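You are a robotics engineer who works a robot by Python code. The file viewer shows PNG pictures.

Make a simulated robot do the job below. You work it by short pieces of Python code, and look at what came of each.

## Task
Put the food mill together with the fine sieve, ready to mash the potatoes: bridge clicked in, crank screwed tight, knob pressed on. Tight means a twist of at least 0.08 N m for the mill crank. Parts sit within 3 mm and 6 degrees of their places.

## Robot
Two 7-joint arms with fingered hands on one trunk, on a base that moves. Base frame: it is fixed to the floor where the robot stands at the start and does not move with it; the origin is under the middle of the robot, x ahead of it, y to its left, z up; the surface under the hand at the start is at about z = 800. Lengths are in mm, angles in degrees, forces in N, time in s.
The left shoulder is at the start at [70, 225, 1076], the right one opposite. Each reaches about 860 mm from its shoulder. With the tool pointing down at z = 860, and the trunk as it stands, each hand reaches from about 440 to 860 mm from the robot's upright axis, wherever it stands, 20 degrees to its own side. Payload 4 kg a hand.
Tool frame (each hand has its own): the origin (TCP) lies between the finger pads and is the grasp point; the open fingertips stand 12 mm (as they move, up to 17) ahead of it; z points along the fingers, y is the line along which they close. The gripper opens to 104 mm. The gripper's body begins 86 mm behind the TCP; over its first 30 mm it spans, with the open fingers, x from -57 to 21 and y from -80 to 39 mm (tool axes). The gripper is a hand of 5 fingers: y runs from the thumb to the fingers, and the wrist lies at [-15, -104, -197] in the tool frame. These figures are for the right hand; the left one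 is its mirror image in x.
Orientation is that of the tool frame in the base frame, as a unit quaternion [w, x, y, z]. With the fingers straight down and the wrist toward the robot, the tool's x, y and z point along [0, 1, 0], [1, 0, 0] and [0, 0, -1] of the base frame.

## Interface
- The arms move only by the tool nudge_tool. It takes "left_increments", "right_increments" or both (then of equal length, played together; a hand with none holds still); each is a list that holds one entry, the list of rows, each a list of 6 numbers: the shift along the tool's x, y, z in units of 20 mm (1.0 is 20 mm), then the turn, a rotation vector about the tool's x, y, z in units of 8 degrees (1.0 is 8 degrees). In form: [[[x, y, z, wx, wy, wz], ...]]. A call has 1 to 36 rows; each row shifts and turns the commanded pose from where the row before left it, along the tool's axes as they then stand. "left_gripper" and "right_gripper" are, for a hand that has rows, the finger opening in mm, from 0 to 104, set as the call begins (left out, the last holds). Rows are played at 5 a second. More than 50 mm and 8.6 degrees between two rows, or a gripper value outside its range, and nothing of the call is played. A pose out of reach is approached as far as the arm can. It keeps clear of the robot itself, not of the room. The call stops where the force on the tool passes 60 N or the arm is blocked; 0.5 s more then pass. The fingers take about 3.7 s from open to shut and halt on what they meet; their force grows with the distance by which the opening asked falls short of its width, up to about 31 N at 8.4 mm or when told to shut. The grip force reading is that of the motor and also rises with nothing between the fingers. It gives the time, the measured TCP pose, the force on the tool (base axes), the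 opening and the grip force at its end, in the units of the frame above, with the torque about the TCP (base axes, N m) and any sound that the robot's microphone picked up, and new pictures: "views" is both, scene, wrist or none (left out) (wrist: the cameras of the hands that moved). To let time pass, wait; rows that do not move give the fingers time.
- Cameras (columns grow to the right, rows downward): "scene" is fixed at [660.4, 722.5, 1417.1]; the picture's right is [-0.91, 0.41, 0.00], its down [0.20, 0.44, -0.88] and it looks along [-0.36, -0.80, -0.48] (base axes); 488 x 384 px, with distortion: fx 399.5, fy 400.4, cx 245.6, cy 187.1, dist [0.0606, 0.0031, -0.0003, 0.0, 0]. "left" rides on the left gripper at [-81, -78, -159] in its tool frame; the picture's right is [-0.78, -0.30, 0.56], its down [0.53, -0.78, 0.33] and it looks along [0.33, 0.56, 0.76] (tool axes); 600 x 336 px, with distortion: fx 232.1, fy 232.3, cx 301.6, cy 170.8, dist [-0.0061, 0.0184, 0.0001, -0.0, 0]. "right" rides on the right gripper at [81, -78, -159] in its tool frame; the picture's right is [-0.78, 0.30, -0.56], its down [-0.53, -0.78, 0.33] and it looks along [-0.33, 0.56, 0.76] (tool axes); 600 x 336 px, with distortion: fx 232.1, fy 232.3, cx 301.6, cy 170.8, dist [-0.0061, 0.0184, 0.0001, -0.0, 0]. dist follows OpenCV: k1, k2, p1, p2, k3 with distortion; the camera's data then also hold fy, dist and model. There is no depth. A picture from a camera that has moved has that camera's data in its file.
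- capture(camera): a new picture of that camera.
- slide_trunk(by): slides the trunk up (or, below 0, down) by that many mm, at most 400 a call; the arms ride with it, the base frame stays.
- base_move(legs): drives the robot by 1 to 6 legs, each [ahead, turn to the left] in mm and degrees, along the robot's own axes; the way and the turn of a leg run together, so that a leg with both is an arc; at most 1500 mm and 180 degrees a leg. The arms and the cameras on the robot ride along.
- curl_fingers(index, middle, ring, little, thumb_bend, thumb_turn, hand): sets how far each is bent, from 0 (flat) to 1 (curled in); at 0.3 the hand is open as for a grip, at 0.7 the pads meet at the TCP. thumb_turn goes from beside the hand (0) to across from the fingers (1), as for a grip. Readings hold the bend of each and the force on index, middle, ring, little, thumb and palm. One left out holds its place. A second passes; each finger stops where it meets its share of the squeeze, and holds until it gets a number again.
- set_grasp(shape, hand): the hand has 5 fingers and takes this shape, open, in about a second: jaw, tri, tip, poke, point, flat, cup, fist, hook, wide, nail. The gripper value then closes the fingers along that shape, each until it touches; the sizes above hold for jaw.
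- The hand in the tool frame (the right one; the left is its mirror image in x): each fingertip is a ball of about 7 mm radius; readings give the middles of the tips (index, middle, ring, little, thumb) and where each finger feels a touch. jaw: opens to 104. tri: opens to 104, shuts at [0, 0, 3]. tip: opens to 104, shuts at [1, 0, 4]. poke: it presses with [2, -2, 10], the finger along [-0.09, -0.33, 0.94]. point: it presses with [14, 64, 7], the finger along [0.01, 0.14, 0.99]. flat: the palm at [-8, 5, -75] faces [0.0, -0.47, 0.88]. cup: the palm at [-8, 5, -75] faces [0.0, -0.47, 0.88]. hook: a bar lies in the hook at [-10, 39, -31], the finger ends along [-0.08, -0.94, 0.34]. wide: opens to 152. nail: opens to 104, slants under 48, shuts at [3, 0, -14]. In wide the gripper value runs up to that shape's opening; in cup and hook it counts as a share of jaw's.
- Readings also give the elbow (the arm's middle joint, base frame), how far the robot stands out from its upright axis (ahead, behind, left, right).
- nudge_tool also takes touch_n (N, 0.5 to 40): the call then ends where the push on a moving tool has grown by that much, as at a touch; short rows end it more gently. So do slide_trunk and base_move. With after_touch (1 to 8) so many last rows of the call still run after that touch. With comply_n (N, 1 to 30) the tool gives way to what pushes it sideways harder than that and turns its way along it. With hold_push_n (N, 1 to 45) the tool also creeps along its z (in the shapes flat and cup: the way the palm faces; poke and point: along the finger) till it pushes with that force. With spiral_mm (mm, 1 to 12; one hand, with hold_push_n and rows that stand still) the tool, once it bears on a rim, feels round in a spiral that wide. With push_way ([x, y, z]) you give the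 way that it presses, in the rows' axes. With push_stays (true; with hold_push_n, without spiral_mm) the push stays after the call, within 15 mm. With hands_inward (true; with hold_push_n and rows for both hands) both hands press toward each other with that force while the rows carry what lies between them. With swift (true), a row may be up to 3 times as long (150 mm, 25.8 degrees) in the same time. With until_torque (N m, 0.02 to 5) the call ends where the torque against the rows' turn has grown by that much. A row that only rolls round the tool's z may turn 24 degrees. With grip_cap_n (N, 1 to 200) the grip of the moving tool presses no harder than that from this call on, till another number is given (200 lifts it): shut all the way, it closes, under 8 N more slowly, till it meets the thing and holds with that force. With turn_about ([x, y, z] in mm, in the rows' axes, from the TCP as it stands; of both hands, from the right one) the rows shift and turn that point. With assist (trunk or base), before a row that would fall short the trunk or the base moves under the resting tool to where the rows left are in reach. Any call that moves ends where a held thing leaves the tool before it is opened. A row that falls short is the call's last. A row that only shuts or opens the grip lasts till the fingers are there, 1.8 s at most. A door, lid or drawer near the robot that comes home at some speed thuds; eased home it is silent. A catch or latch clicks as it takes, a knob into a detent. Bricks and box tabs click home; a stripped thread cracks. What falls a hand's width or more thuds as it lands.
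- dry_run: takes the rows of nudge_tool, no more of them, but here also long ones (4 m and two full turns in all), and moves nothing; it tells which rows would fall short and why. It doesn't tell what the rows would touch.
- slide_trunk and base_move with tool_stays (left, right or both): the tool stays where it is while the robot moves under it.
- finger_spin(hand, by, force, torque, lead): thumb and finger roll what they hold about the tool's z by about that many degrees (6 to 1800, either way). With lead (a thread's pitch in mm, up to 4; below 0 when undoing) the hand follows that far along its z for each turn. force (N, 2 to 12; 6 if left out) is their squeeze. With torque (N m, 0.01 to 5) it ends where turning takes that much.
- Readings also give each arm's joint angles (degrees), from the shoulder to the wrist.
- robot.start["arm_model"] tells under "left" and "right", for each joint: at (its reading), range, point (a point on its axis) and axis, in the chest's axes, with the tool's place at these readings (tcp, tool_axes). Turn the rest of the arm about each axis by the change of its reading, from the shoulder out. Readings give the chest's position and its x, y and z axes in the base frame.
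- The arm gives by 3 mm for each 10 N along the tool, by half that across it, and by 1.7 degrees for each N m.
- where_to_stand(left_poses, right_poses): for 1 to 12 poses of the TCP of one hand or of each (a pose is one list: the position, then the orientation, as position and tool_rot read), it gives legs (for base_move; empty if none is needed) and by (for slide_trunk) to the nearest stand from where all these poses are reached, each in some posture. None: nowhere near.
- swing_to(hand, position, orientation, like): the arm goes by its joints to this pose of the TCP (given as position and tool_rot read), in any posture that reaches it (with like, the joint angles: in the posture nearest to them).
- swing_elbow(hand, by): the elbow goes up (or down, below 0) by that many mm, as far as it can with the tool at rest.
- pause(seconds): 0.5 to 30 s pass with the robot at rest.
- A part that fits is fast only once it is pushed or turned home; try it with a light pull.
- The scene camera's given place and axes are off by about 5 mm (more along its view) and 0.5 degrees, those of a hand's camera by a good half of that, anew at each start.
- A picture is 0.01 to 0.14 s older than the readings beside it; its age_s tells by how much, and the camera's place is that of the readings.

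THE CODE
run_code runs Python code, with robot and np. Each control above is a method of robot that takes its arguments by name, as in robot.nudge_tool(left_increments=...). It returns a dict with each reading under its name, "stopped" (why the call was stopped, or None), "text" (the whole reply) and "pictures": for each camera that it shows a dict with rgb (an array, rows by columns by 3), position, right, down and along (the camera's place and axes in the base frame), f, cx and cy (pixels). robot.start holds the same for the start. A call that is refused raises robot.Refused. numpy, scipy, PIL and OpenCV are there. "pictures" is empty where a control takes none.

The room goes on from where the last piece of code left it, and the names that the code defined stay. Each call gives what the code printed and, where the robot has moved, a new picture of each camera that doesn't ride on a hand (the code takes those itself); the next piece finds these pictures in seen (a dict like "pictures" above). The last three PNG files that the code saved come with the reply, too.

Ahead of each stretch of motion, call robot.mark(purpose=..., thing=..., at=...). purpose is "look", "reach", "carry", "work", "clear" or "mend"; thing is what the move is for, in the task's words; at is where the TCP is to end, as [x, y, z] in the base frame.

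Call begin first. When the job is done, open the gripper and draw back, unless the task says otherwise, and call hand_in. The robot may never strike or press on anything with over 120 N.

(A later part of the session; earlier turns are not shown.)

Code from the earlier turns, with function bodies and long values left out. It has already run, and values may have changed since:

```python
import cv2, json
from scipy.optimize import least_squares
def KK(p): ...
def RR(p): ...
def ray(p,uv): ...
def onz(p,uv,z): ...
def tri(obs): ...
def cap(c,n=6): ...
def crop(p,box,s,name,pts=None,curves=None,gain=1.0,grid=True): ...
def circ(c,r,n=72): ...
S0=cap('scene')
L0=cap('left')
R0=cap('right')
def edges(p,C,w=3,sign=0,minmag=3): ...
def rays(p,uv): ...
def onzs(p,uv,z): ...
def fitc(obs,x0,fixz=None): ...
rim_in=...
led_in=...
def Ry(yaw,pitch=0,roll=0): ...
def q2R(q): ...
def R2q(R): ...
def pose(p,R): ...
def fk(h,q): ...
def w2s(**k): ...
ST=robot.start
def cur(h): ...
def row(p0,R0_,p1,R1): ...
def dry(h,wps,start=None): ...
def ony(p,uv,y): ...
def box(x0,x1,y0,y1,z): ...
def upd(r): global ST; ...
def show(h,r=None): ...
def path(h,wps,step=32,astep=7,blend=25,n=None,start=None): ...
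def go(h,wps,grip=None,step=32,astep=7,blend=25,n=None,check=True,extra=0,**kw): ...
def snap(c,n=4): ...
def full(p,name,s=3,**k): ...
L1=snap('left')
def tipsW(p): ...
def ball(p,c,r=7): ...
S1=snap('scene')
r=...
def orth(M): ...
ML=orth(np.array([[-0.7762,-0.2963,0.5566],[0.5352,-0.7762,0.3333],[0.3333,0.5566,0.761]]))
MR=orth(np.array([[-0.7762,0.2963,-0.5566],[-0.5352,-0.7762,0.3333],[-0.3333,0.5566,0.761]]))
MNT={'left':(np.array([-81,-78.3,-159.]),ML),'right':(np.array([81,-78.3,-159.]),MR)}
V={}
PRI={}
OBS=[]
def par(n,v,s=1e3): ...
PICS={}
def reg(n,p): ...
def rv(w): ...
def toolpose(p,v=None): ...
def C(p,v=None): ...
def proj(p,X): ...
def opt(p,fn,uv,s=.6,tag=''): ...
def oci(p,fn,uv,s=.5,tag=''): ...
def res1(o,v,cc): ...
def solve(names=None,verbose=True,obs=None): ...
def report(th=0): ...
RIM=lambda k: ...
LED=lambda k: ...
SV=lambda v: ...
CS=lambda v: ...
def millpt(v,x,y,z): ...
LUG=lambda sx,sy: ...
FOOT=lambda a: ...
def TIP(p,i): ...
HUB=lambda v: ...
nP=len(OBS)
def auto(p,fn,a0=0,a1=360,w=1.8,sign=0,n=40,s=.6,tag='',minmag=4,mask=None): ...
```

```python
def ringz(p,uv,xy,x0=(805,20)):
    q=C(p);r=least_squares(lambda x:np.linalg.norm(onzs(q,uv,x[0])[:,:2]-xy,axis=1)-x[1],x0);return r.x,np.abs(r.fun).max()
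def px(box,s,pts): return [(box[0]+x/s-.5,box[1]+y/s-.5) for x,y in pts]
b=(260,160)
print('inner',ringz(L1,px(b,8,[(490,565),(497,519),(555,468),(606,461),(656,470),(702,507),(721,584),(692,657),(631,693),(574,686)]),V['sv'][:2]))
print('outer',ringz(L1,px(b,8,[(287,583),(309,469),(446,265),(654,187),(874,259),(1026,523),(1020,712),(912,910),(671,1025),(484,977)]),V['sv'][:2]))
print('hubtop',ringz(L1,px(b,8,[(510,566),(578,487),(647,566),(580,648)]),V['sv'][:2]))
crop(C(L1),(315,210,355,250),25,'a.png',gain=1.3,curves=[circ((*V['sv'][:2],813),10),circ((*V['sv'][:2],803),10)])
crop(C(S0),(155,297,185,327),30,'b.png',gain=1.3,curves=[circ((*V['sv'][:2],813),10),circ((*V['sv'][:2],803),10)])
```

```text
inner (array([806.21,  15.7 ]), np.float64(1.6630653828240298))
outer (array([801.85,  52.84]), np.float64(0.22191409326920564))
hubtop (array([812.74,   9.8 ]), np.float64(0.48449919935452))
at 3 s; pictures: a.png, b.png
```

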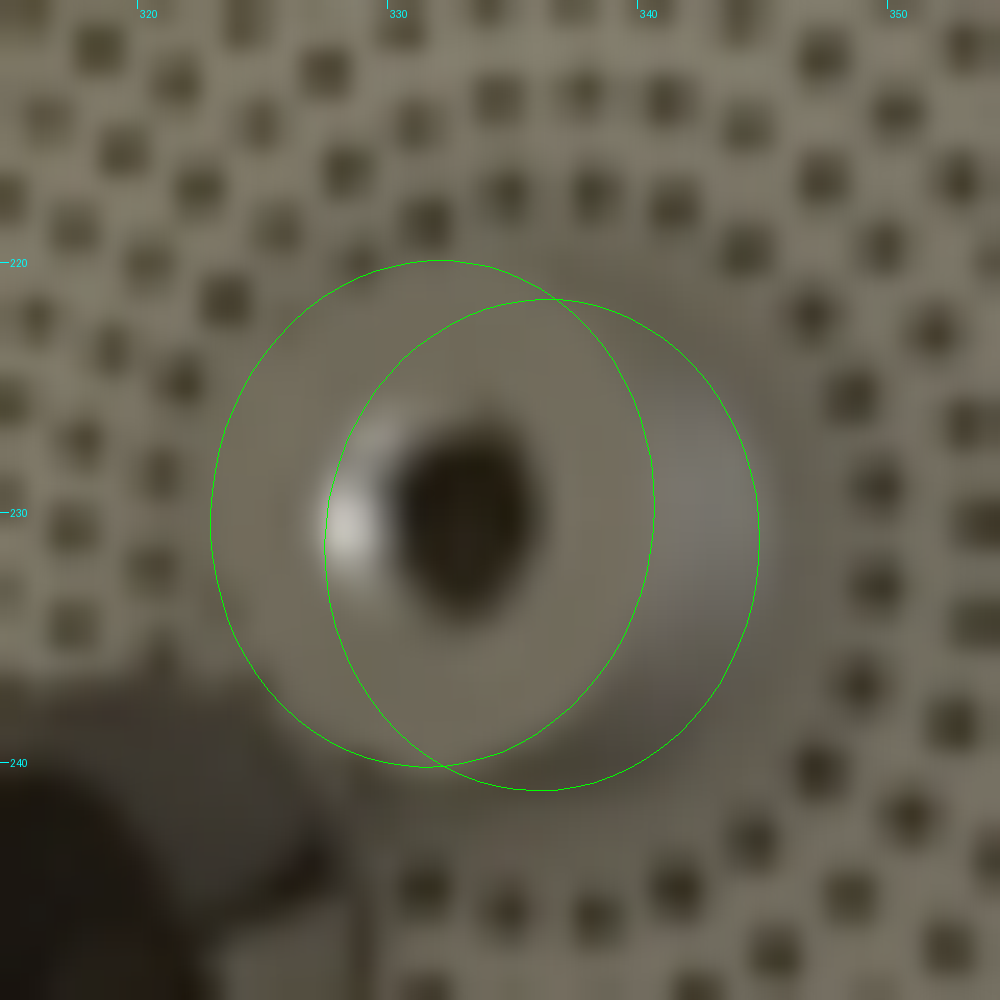

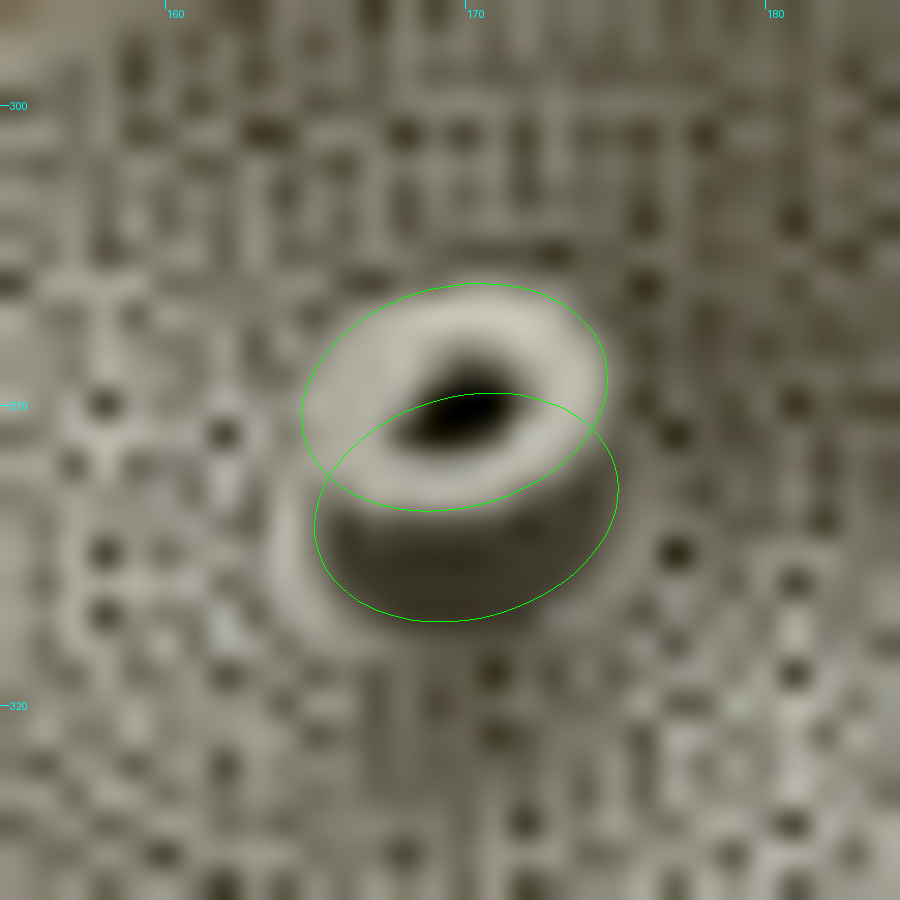

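```python
R=Ry(-20);tg=np.r_[V['sv'][:2],0]-R@np.array([2.3,.3,0]);print(tg)
robot.mark(purpose='reach',thing='fine sieve',at=[float(tg[0]),float(tg[1]),814])
go('left',[(tg+[0,0,838],R),(tg+[0,0,821],R)],grip=36,step=18,blend=10)
p,_=cur('left')
r=upd(robot.nudge_tool(left_increments=[[[0,0,.06,0,0,0]]*9+[[0,0,-.04,0,0,0]]],touch_n=2,after_touch=1));show('left')
L2=reg('L2',snap('left'));crop(C(L2),(220,130,400,310),6,'a.png',gain=1.4,curves=[circ(V['sv'][:3],V['sv'][3])])
S2=snap('scene');crop(C(S2),(125,270,210,345),12,'b.png',gain=1.4)
```

```text
[550.37 124.22   0.  ]
left t 4.5 stop None pos [551.2, 123.5, 821.0] yaw -19.8 z [0.004, 0.001, -1.0] F [-0.9, -0.2, -0.7] T [0.03, -0.03, 0.0] w 35.6 gf 0.1 [0.0, 0.0, 0.1, 0.1, 0.0, 0.0]
   tips [[-5.6, 25.1, 4.0], [11.5, 25.0, 4.6], [27.6, 26.0, 0.0], [42.6, 28.2, -11.9], [0.3, -25.6, 3.2]] q [80.5, 45.7, -88.9, 111.2, -127.5, 62.6, -126.2]
   extra {"left joints allow a turn about the tool's z of": [30.0, -320.0]}
left t 7.1 stop None pos [552.0, 124.2, 814.7] yaw -19.8 z [0.004, 0.001, -1.0] F [-0.3, 0.6, -0.1] T [0.04, 0.03, 0.02] w 35.4 gf 0.1 [0.0, 0.1, 0.0, 0.0, 0.0, 0.0]
   tips [[-5.6, 25.1, 4.0], [11.5, 25.0, 4.6], [27.6, 26.0, 0.0], [42.6, 28.2, -11.9], [0.3, -25.6, 3.2]] q [80.0, 45.6, -89.1, 110.9, -128.1, 62.1, -126.2]
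   extra {"left joints allow a turn about the tool's z of": [30.0, -320.0], 'a touch in row 8; it went on from row 10': ''}
at 7 s; pictures: scene, a.png, b.png
```

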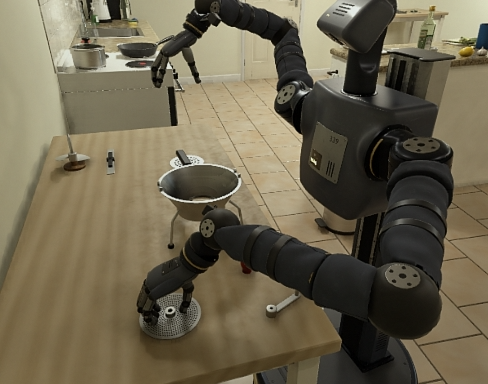

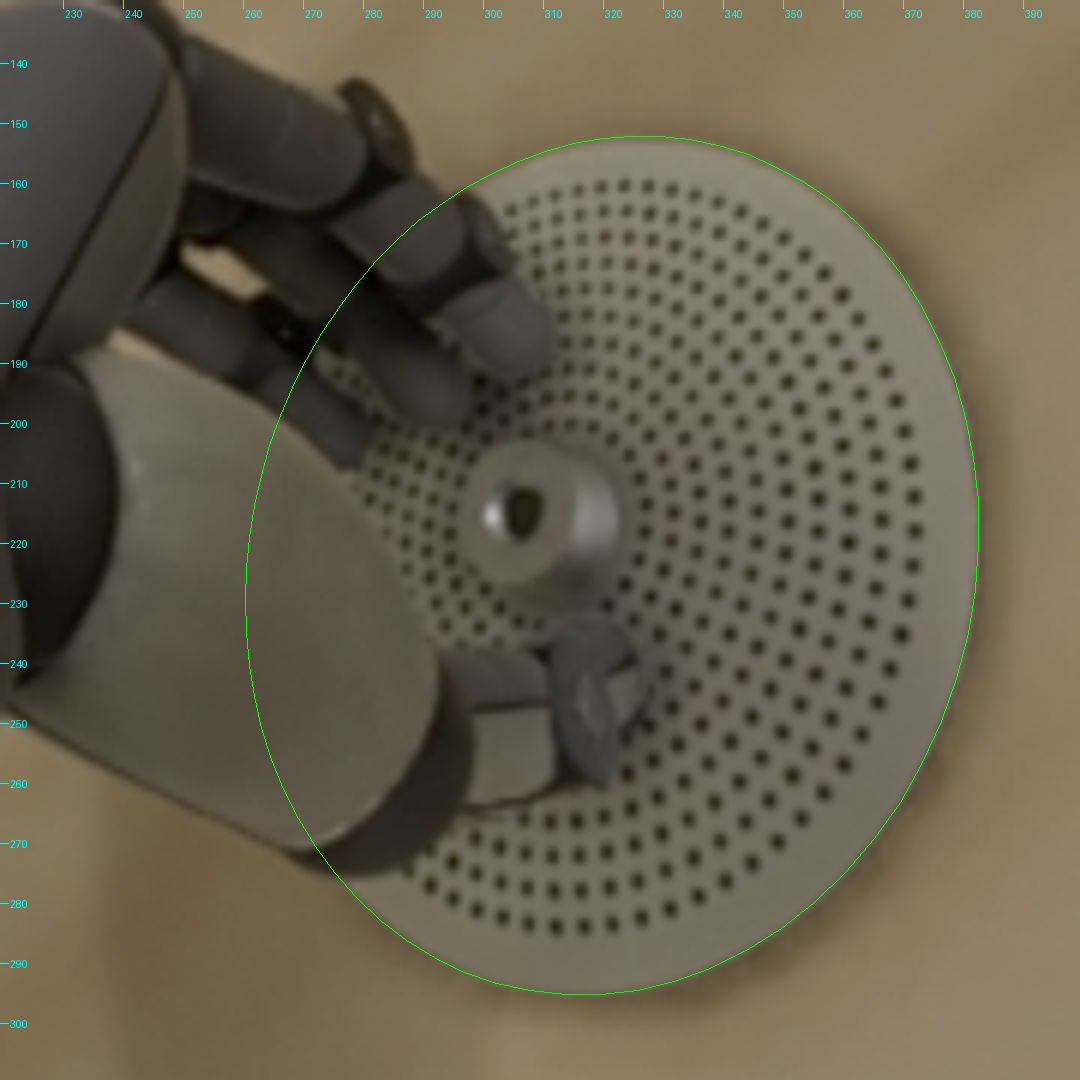

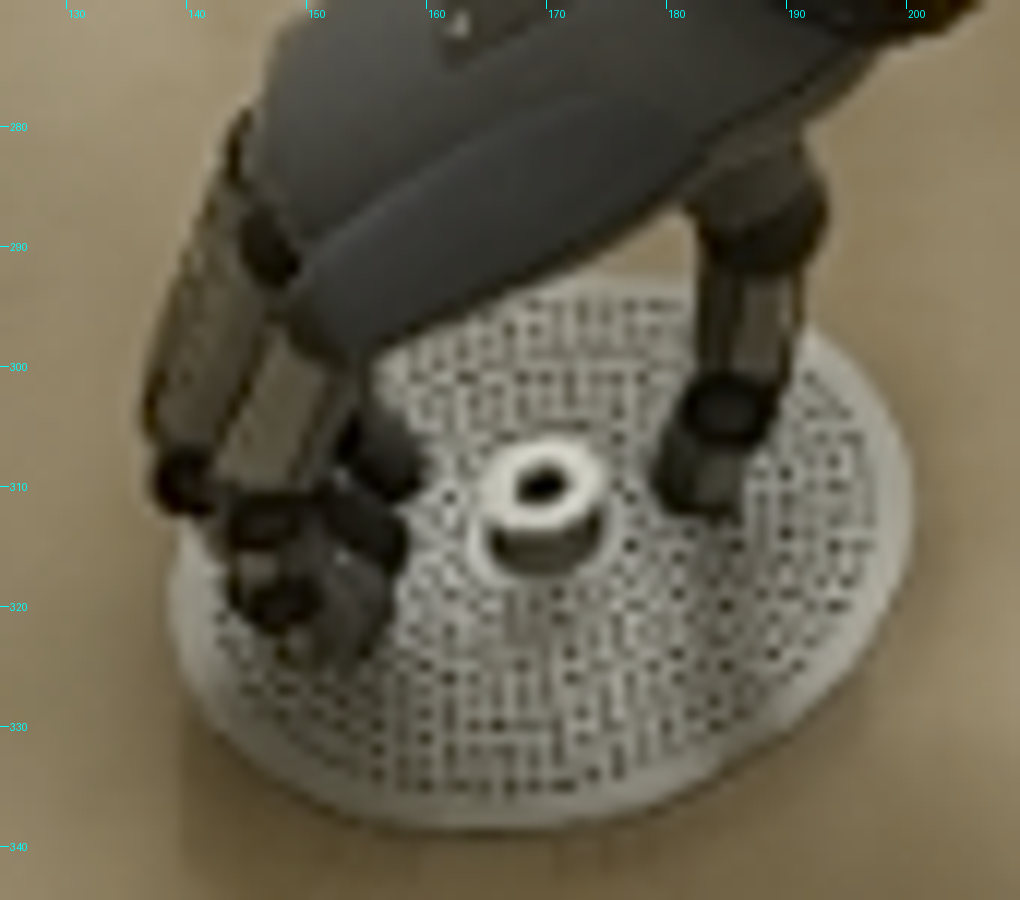

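```python
Z=[0.]*6
def grip(h,w,cap=None,n=1,**kw):
    a={h+'_increments':[[Z]*n],h+'_gripper':w}
    if cap: a['grip_cap_n']=cap
    r=upd(robot.nudge_tool(**a,**kw));show(h);return r
grip('left',8,cap=16)
L3=reg('L3',snap('left'));crop(C(L3),(220,130,400,310),6,'a.png',gain=1.4,curves=[circ(V['sv'][:3],V['sv'][3])])
```

```text
left t 8.4 stop None pos [552.2, 124.1, 814.8] yaw -19.8 z [0.007, 0.0, -1.0] F [0.9, 0.1, -0.7] T [-0.05, 0.0, 0.01] w 13.7 gf 15.9 [9.1, 4.8, 0.1, 0.1, 12.4, 0.0]
   tips [[-6.1, 12.1, 3.9], [11.9, 11.8, 3.2], [27.6, 7.9, -0.2], [43.3, 8.7, -12.0], [-0.1, -13.9, 1.8]] q [79.9, 45.6, -89.1, 110.9, -128.2, 62.0, -126.2]
   extra {'left_mean force': [-0.12, 0.06, -0.12], 'left_touch': [[-3.9, 8.5, 3.9], [7.2, 8.7, 2.3], None, None, [0.3, -9.2, 2.4]], 'right_mean force': [-0.05, -0.04, 0.35], "left joints allow a turn about the tool's z of": [30.0, -320.0]}
at 8 s; pictures: scene, a.png
```

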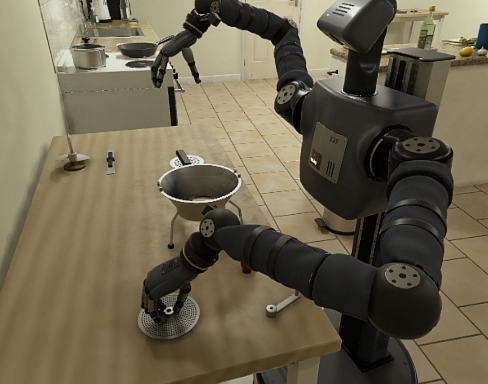

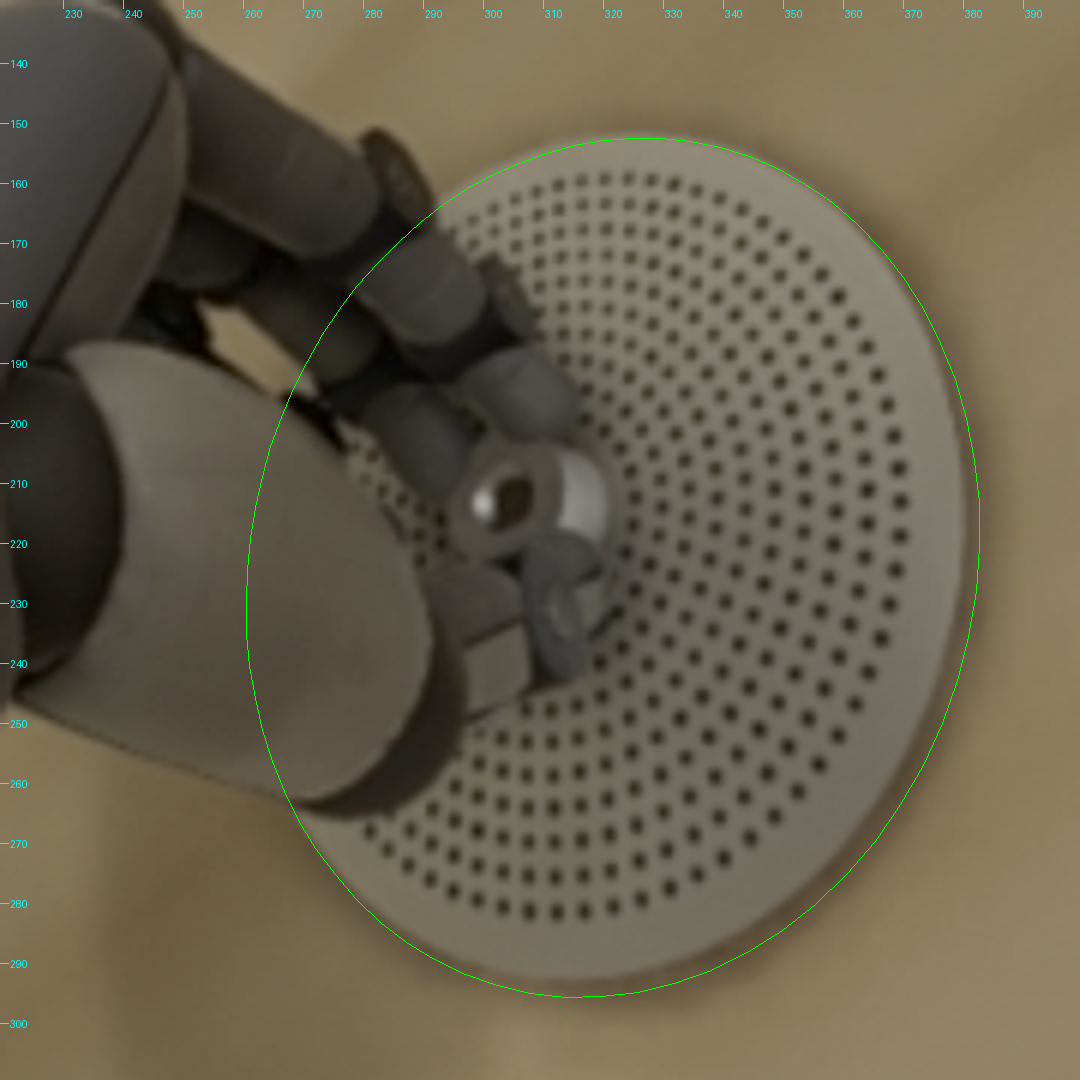

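```python
auto(L2,SV,sign=-1,tag='sv',mask=lambda u,v:not(u<300 and v<282))
robot.mark(purpose='carry',thing='fine sieve',at=[393,-143,878])
p,R=cur('left');Rm=Ry(-45);tg=np.r_[V['mill'],0]-Rm@np.array([1.5,0,0])
rows=[[0,0,-.2,0,0,0],[0,0,-.4,0,0,0]]
p1=p-R[:,2]*12
rows+=path('left',[((548,115,920),Ry(-24)),((505,45,990),Ry(-32)),(tg+[8,15,988],Ry(-44)),(tg+[0,0,960],Rm)],step=30,blend=30,start=(p1,R))
print(robot.dry_run(left_increments=[rows])['text'])
r=upd(robot.nudge_tool(left_increments=[rows]));show('left')
L4=reg('L4',snap('left'));R1=reg('R1',snap('right'));S4=snap('scene')
def millc(): return [circ(*f(V)) for f in (RIM(1),RIM(2),LED(1),LED(2))]
full(C(L4),'a.png',curves=millc(),gain=1.3);crop(C(R1),(0,0,220,230),5,'b.png',curves=millc());crop(C(S4),(145,120,265,240),9,'c.png',gain=1.3)
```

```text
every row is in reach
left fingertips at the last pose, as now bent (base frame): [[395.0, -156.0, 959.0], [408.0, -143.0, 960.0], [415.0, -129.0, 962.0], [428.0, -119.0, 974.0], [381.0, -133.0, 961.0]]
left t 12.6 stop None pos [390.9, -143.3, 963.2] yaw -45.3 z [-0.001, -0.003, -1.0] F [0.2, -0.2, -0.9] T [0.05, 0.03, -0.03] w 12.0 gf 15.6 [8.3, 5.8, 0.1, 0.0, 12.6, 0.0]
   tips [[-6.1, 12.1, 3.9], [11.7, 13.2, 3.8], [26.9, 6.1, -0.3], [43.3, 8.7, -12.0], [1.8, -13.7, 2.1]] q [99.5, 6.9, -82.7, 111.9, -110.7, 76.3, -116.3]
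   extra {'left_touch': [[-3.9, 8.1, 3.0], [8.3, 8.3, 4.0], None, None, [1.7, -8.5, 1.5]], "left joints allow a turn about the tool's z of": [40.0, -90.0]}
at 13 s; pictures: scene, a.png, b.png, c.png
```

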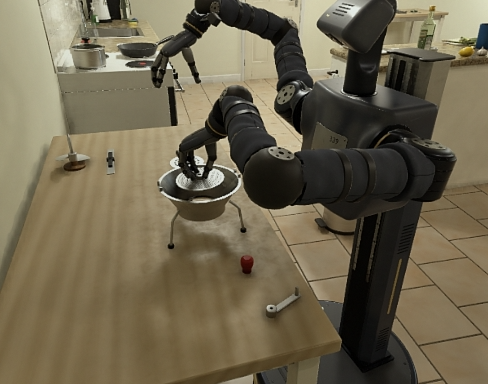

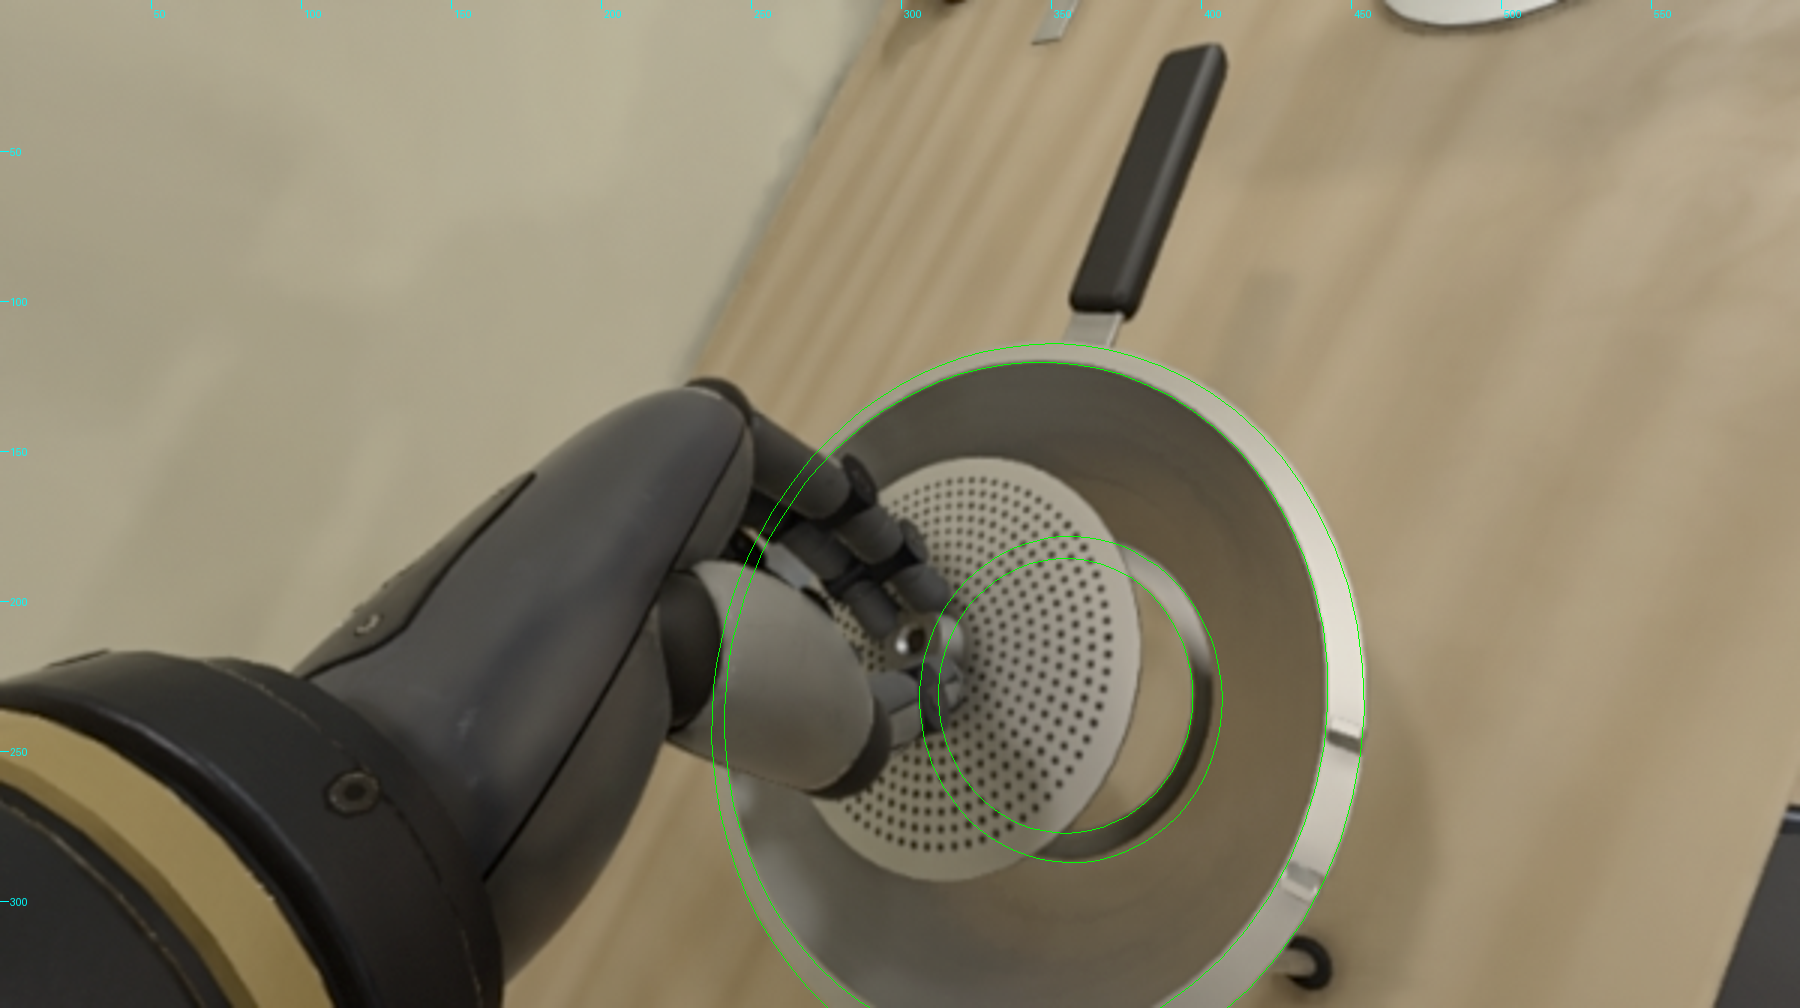

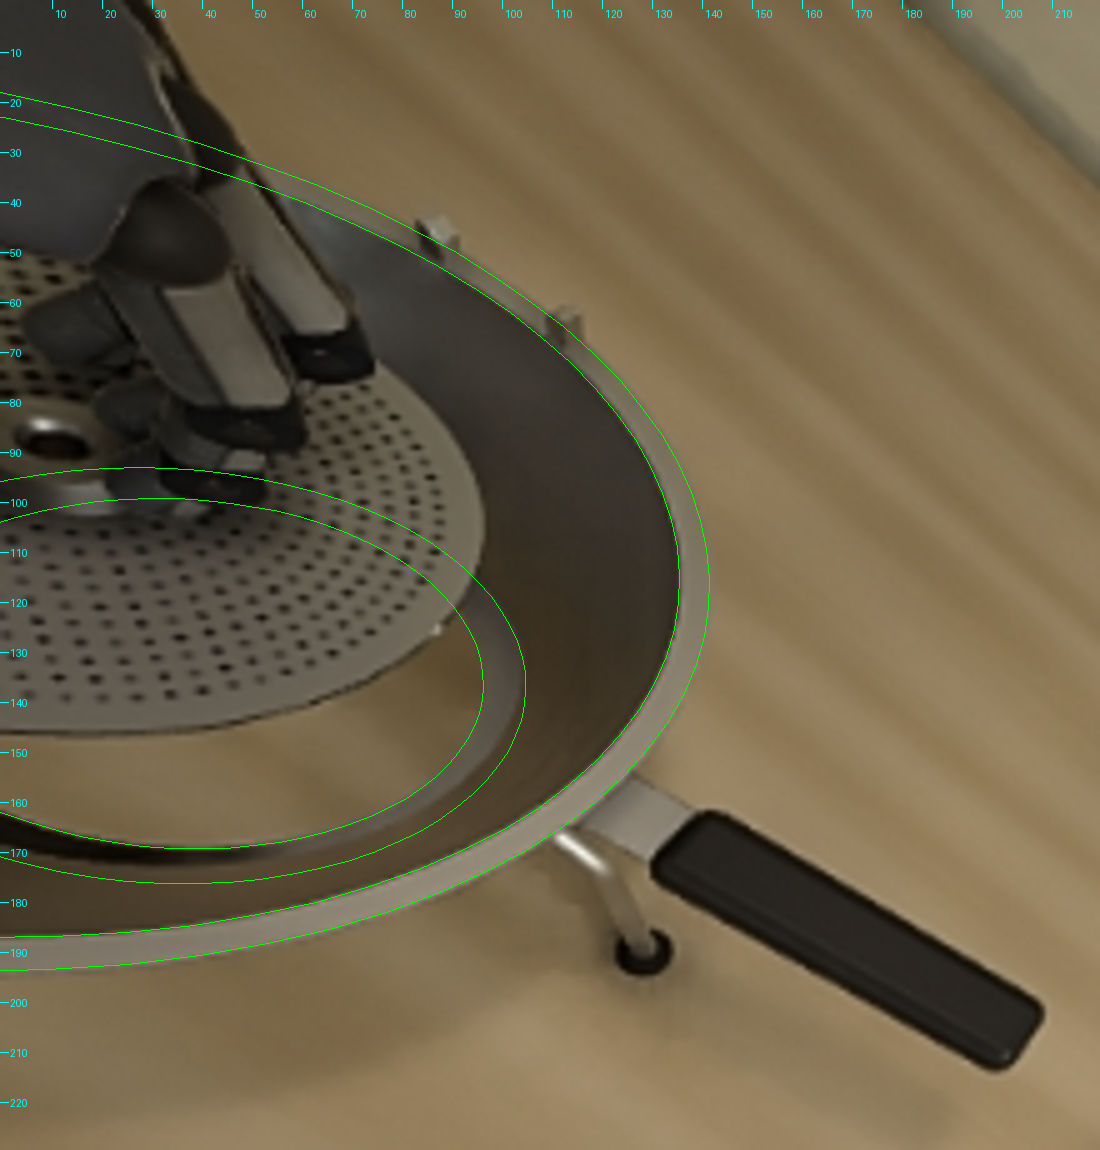

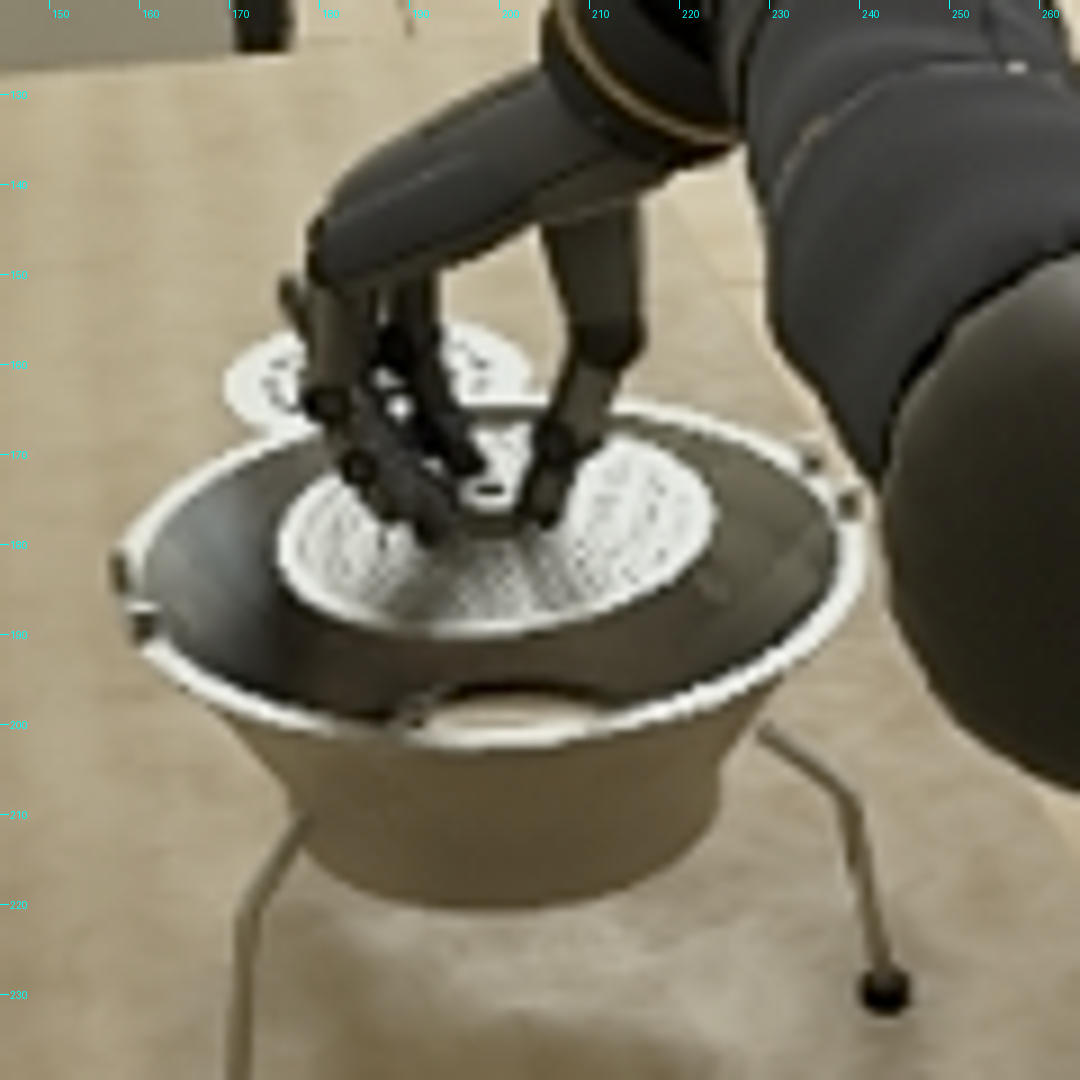

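```python
auto(L4,RIM(1),sign=1,tag='rimin',mask=lambda u,v:u>290,n=60);auto(L4,RIM(2),sign=-1,tag='rimout',mask=lambda u,v:u>385,n=60,s=1)
auto(L4,LED(1),tag='ledin',mask=lambda u,v:u>368 and v>225,n=60,s=1,sign=-1)
auto(L0,RIM(2),sign=-1,tag='rimout',s=1)
opt(L4,LUG(-1,-1),(447.5,244.3),.8,'lug--');opt(L4,LUG(-1,1),(433.7,293.5),.8,'lug-+');opt(L4,FOOT(150),(434,320.5),1,'foot')
solve(verbose=['m_left','m_right','mill','rim','led','sv','yaw','lug','d_L4','d_L2','d_L1']);report(.7)
def circ3(x,r,n=72):
    t=np.linspace(0,2*np.pi,n+1);return x[:3]+np.c_[r*np.cos(t),r*np.sin(t),0*t]@rv([x[3],x[4],0]).T
def fit3(obs,x0,r):
    def f(x):
        nrm=rv([x[3],x[4],0])[:,2];o=[]
        for q,uv in obs:
            d=rays(q,uv);t=((x[:3]-q['position'])@nrm)/(d@nrm);X=q['position']+d*t[:,None]
            o.append((np.linalg.norm(X-x[:3],axis=1)-r)*q['f']/t)
        return np.concatenate(o)
    s=least_squares(f,x0,loss='soft_l1',f_scale=.4);return s.x,np.median(abs(s.fun))
obs=[(C(L4),px((0,0),3,[(980,457),(1070,485),(1120,550),(1139,650),(1110,770),(1030,857),(940,881),(860,853),(900,475)])),
(C(R1),px((0,0),5,[(400,375),(460,440),(485,520),(437,625),(300,700),(100,735),(10,730)])),
(C(S4),px((145,120),9,[(277,545),(480,636),(717,510),(620,437),(350,612),(650,588)]))]
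xs,e=fit3(obs,[392,-143,950,0,0],60.3);print(xs,e)
E=edges(C(L4),circ3(xs,60.3),1.5,-1);E=E[(E[:,1]>297)|(E[:,2]>275)]
E2=edges(C(R1),circ3(xs,60.3),1.5,-1);E2=E2[(E2[:,1]>78)|(E2[:,2]>110)]
xs,e=fit3([(C(L4),E[:,1:3]),(C(R1),E2[:,1:3]),obs[2]],xs,60.3);print(xs,e)
print(fit3([(C(L4),E[:,1:3])],xs,60.3))
t,R=toolpose(L4);print(R.T@(xs[:3]-t),R.T@rv([xs[3],xs[4],0])[:,2])
```

```text
m_left [ 0.42  1.16 -0.31  0.34  0.12  0.21] +- [0.84 0.8  0.9  0.12 0.11 0.13]
m_right [ 0.8   1.8  -1.4  -0.08 -0.1   0.06] +- [1.14 1.12 1.29 0.16 0.17 0.15]
d_L1 [ 0.28  0.23 -0.17  0.02 -0.   -0.01] +- [0.31 0.31 0.35 0.1  0.1  0.1 ]
mill [ 393.  -143.4] +- [0.72 0.72]
rim [939.06  97.7  104.86] +- [0.98 0.21 0.25]
led [861.94  51.63  61.05] +- [1.39 0.19 0.25]
sv [551.4  126.38 800.6   60.54] +- [0.8  0.76 1.36 0.24]
yaw [-2.54] +- [0.18]
lug [100.94  15.5    5.64] +- [0.31 0.25 0.7 ]
d_L2 [-0.07 -0.13  0.35  0.   -0.    0.  ] +- [0.31 0.31 0.38 0.1  0.1  0.1 ]
d_L4 [-0.07  0.09 -0.04 -0.01  0.   -0.  ] +- [0.37 0.36 0.37 0.1  0.09 0.1 ]
L1 tip 2 [-0.55  0.9 ]
L0 rimout 1 [0.82]
R0 rimout 2 [0.91 0.74]
[ 392.73 -141.62  949.79   -1.16    1.24] 0.28475555930577234
[ 392.85 -141.52  949.25   -0.2     2.53] 0.11483442652669014
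(array([ 392.8 , -141.59,  949.23,    0.09,    2.56]), np.float64(0.05605411488227745))
[ 2.66  0.2  13.9 ] [ 0.03  0.03 -1.  ]
at 13 s; pictures: none, as the robot has not moved
```

```python
t,R=toolpose(L4);off=R.T@(xs[:3]-t);Rn=rv([0,-2.4,0])@R
tg=np.r_[V['mill'],0]-Rn@off;print(tg+[0,0,863])
go('left',[(tg+[0,0,915],Rn),(tg+[0,0,890],Rn)],step=18,blend=10)
def lin(h,d,n):
    _,R=cur(h);return [[float(v) for v in R.T@np.array(d,float)/20/n]+[0,0,0]]*n
r=upd(robot.nudge_tool(left_increments=[lin('left',[0,0,-20],5)+lin('left',[0,0,-11],6)],touch_n=3));show('left')
L5=reg('L5',snap('left'));R2=reg('R2',snap('right'))
crop(C(L5),(150,50,480,336),4,'a.png',curves=millc(),gain=1.3);crop(C(R2),(0,0,220,230),5,'b.png',curves=millc())
```

```text
[ 390.41 -145.09  876.81]
left t 13.9 stop None pos [389.3, -146.0, 902.8] yaw -45.3 z [0.033, -0.006, -0.999] F [-0.3, 0.2, -1.4] T [-0.02, 0.0, -0.01] w 12.2 gf 15.5 [7.6, 4.2, 0.0, 0.0, 11.4, 0.0]
   tips [[-6.9, 12.3, 4.5], [11.4, 11.9, 3.4], [26.9, 6.1, -0.3], [43.3, 8.7, -12.0], [-0.4, -13.9, 2.6]] q [94.7, 6.2, -89.8, 114.6, -121.5, 73.4, -111.6]
   extra {'left_touch': [[-4.6, 8.1, 4.2], [7.8, 8.7, 4.1], None, None, [1.8, -8.8, 1.7]], "left joints allow a turn about the tool's z of": [40.0, -90.0]}
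left t 15.6 stop stopped in row 6 (left hand): the force on the tool changed by as much as was asked; the commanded pose now lies on the row's line, as far along as the tool got pos [389.6, -145.3, 886.9] yaw -45.5 z [0.036, -0.003, -0.999] F [-0.1, 0.2, -0.8] T [0.04, 0.0, -0.03] w 12.2 gf 15.5 [8.0, 4.3, 0.0, 0.1, 11.5, 0.1]
   tips [[-6.9, 12.3, 4.5], [11.4, 12.2, 3.9], [26.9, 6.1, -0.3], [43.3, 8.7, -12.0], [-0.4, -13.9, 2.6]] q [93.1, 6.3, -91.7, 114.9, -124.0, 72.5, -110.8]
   extra {'left_touch': [[-3.5, 7.8, 3.0], [7.7, 8.5, 3.7], None, None, [0.9, -9.2, 2.5]], "left joints allow a turn about the tool's z of": [40.0, -90.0], 'stopped in row 6 (left hand)': "the force on the tool changed by as much as was asked; the commanded pose now lies on the row's line, as far along as the tool got"}
at 16 s; pictures: scene, a.png, b.png
```

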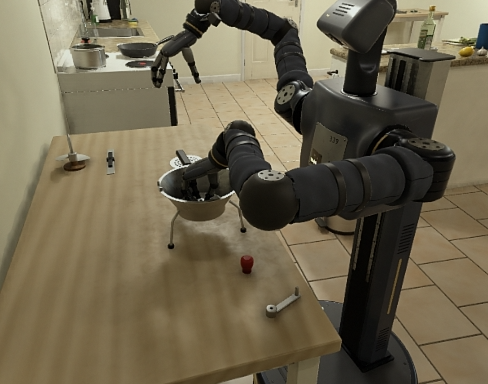

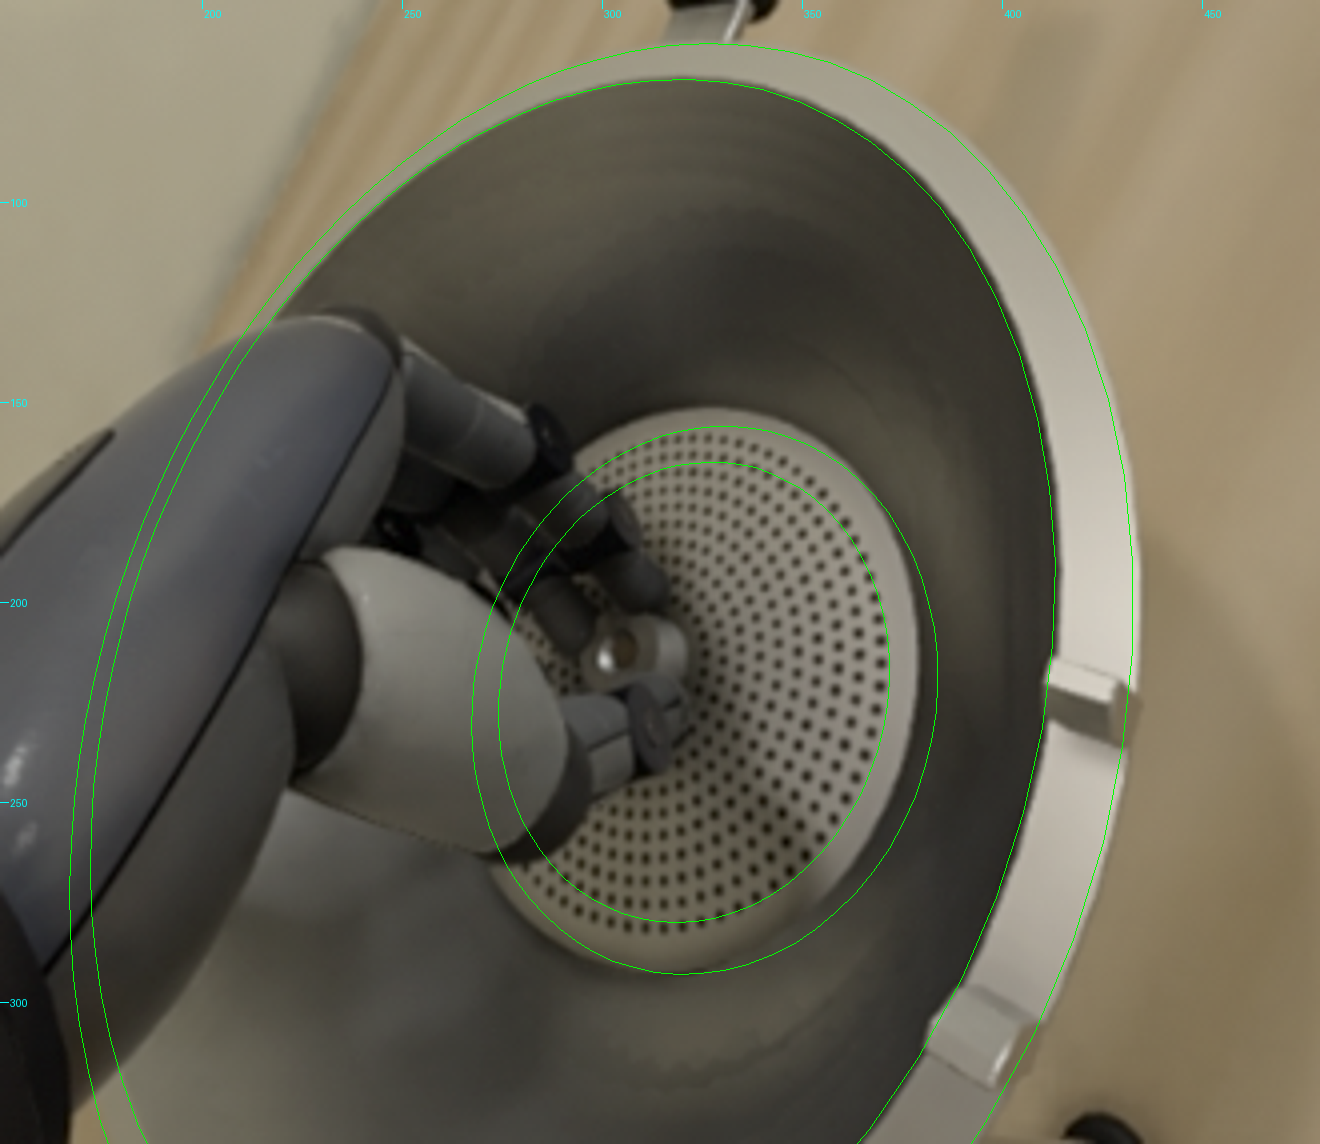

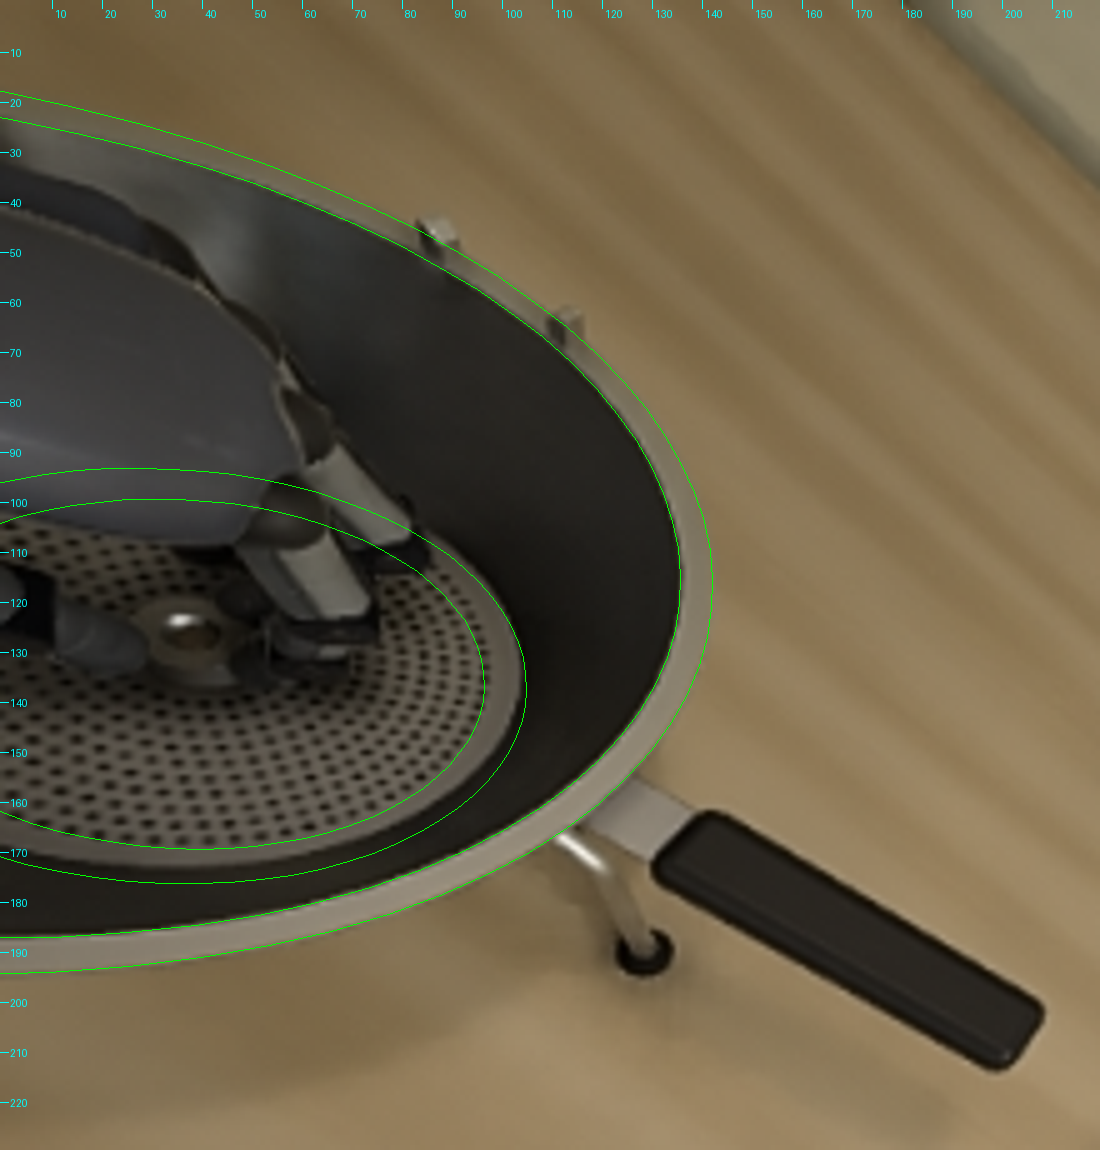

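```python
auto(L5,RIM(1),sign=1,tag='rimin',mask=lambda u,v:u>250 and (v<205 or 240<v<290),n=70);auto(L5,RIM(2),sign=-1,tag='rimout',mask=lambda u,v:u>400 and (v<205 or 240<v<290),n=70,s=1,w=3)
solve(verbose=['m_left','mill','rim','led','d_L5','d_L4'])
def sievefit(p,x0,mask):
    for w in (3,1.5):
        E=edges(C(p),circ3(x0,60.4),w,-1);E=E[[mask(*e[1:3]) for e in E]];x0,e=fit3([(C(p),E[:,1:3])],x0,60.4)
    return x0,e
print(sievefit(L5,np.array([392.5,-143.5,873,0,0.]),lambda u,v:u>297 or v>275))
print(sievefit(R2,np.array([392.5,-143.5,873,0,0.]),lambda u,v:u>88 or v>140))
```

```text
m_left [ 0.35  1.4  -0.31  0.33  0.12  0.23] +- [0.81 0.77 0.89 0.12 0.11 0.12]
mill [ 392.83 -143.39] +- [0.71 0.72]
rim [938.94  97.77 104.88] +- [0.96 0.2  0.23]
led [861.74  51.67  61.1 ] +- [1.36 0.19 0.25]
d_L4 [-0.29 -0.06 -0.02 -0.01  0.01 -0.  ] +- [0.31 0.3  0.34 0.09 0.09 0.1 ]
d_L5 [ 0.27  0.21 -0.02 -0.   -0.01  0.  ] +- [0.32 0.32 0.33 0.1  0.09 0.1 ]
(array([ 392.48, -143.84,  872.72,   -0.31,    1.34]), np.float64(0.15732171917744853))
(array([ 392.22, -143.96,  873.67,   -1.03,    1.67]), np.float64(0.06501048494623893))
at 16 s; pictures: none, as the robot has not moved
```

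```python
r=upd(robot.nudge_tool(left_increments=[lin('left',[0.4,0.4,-6],2)+lin('left',[0,0,-9],6)],touch_n=4));show('left')
L6=reg('L6',snap('left'));R3=reg('R3',snap('right'))
print(sievefit(L6,np.array([392.5,-143.5,cur('left')[0][2]-14,0,0.]),lambda u,v:u>297 or v>275))
print(sievefit(R3,np.array([392.5,-143.5,cur('left')[0][2]-14,0,0.]),lambda u,v:u>88 or v>140))
crop(C(L6),(150,50,480,336),4,'a.png',curves=millc(),gain=1.3);crop(C(R3),(0,0,220,230),5,'b.png',curves=millc())
```

```text
left t 17.3 stop stopped in row 6 (left hand): the force on the tool changed by as much as was asked; the commanded pose now lies on the row's line, as far along as the tool got pos [389.2, -144.6, 879.0] yaw -45.5 z [0.036, -0.003, -0.999] F [0.6, -1.0, 1.2] T [0.0, 0.01, 0.0] w 12.3 gf 15.2 [8.2, 4.8, 0.1, 0.0, 11.9, 0.0]
   tips [[-6.9, 12.3, 4.5], [11.4, 12.2, 3.9], [26.9, 6.1, -0.3], [43.3, 8.7, -12.0], [-0.4, -13.9, 2.6]] q [92.5, 6.3, -92.4, 114.9, -125.0, 72.1, -110.4]
   extra {'left_touch': [[-4.5, 7.2, 2.7], [8.5, 7.5, 4.4], None, None, [0.7, -8.5, 1.9]], "left joints allow a turn about the tool's z of": [40.0, -90.0], 'stopped in row 6 (left hand)': "the force on the tool changed by as much as was asked; the commanded pose now lies on the row's line, as far along as the tool got"}
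(array([ 392.85, -143.27,  865.44,   -0.41,    4.17]), np.float64(0.22071010654013548))
(array([ 395.16, -142.19,  859.55,   -7.34,    1.65]), np.float64(0.052741011520859235))
at 17 s; pictures: scene, a.png, b.png
```

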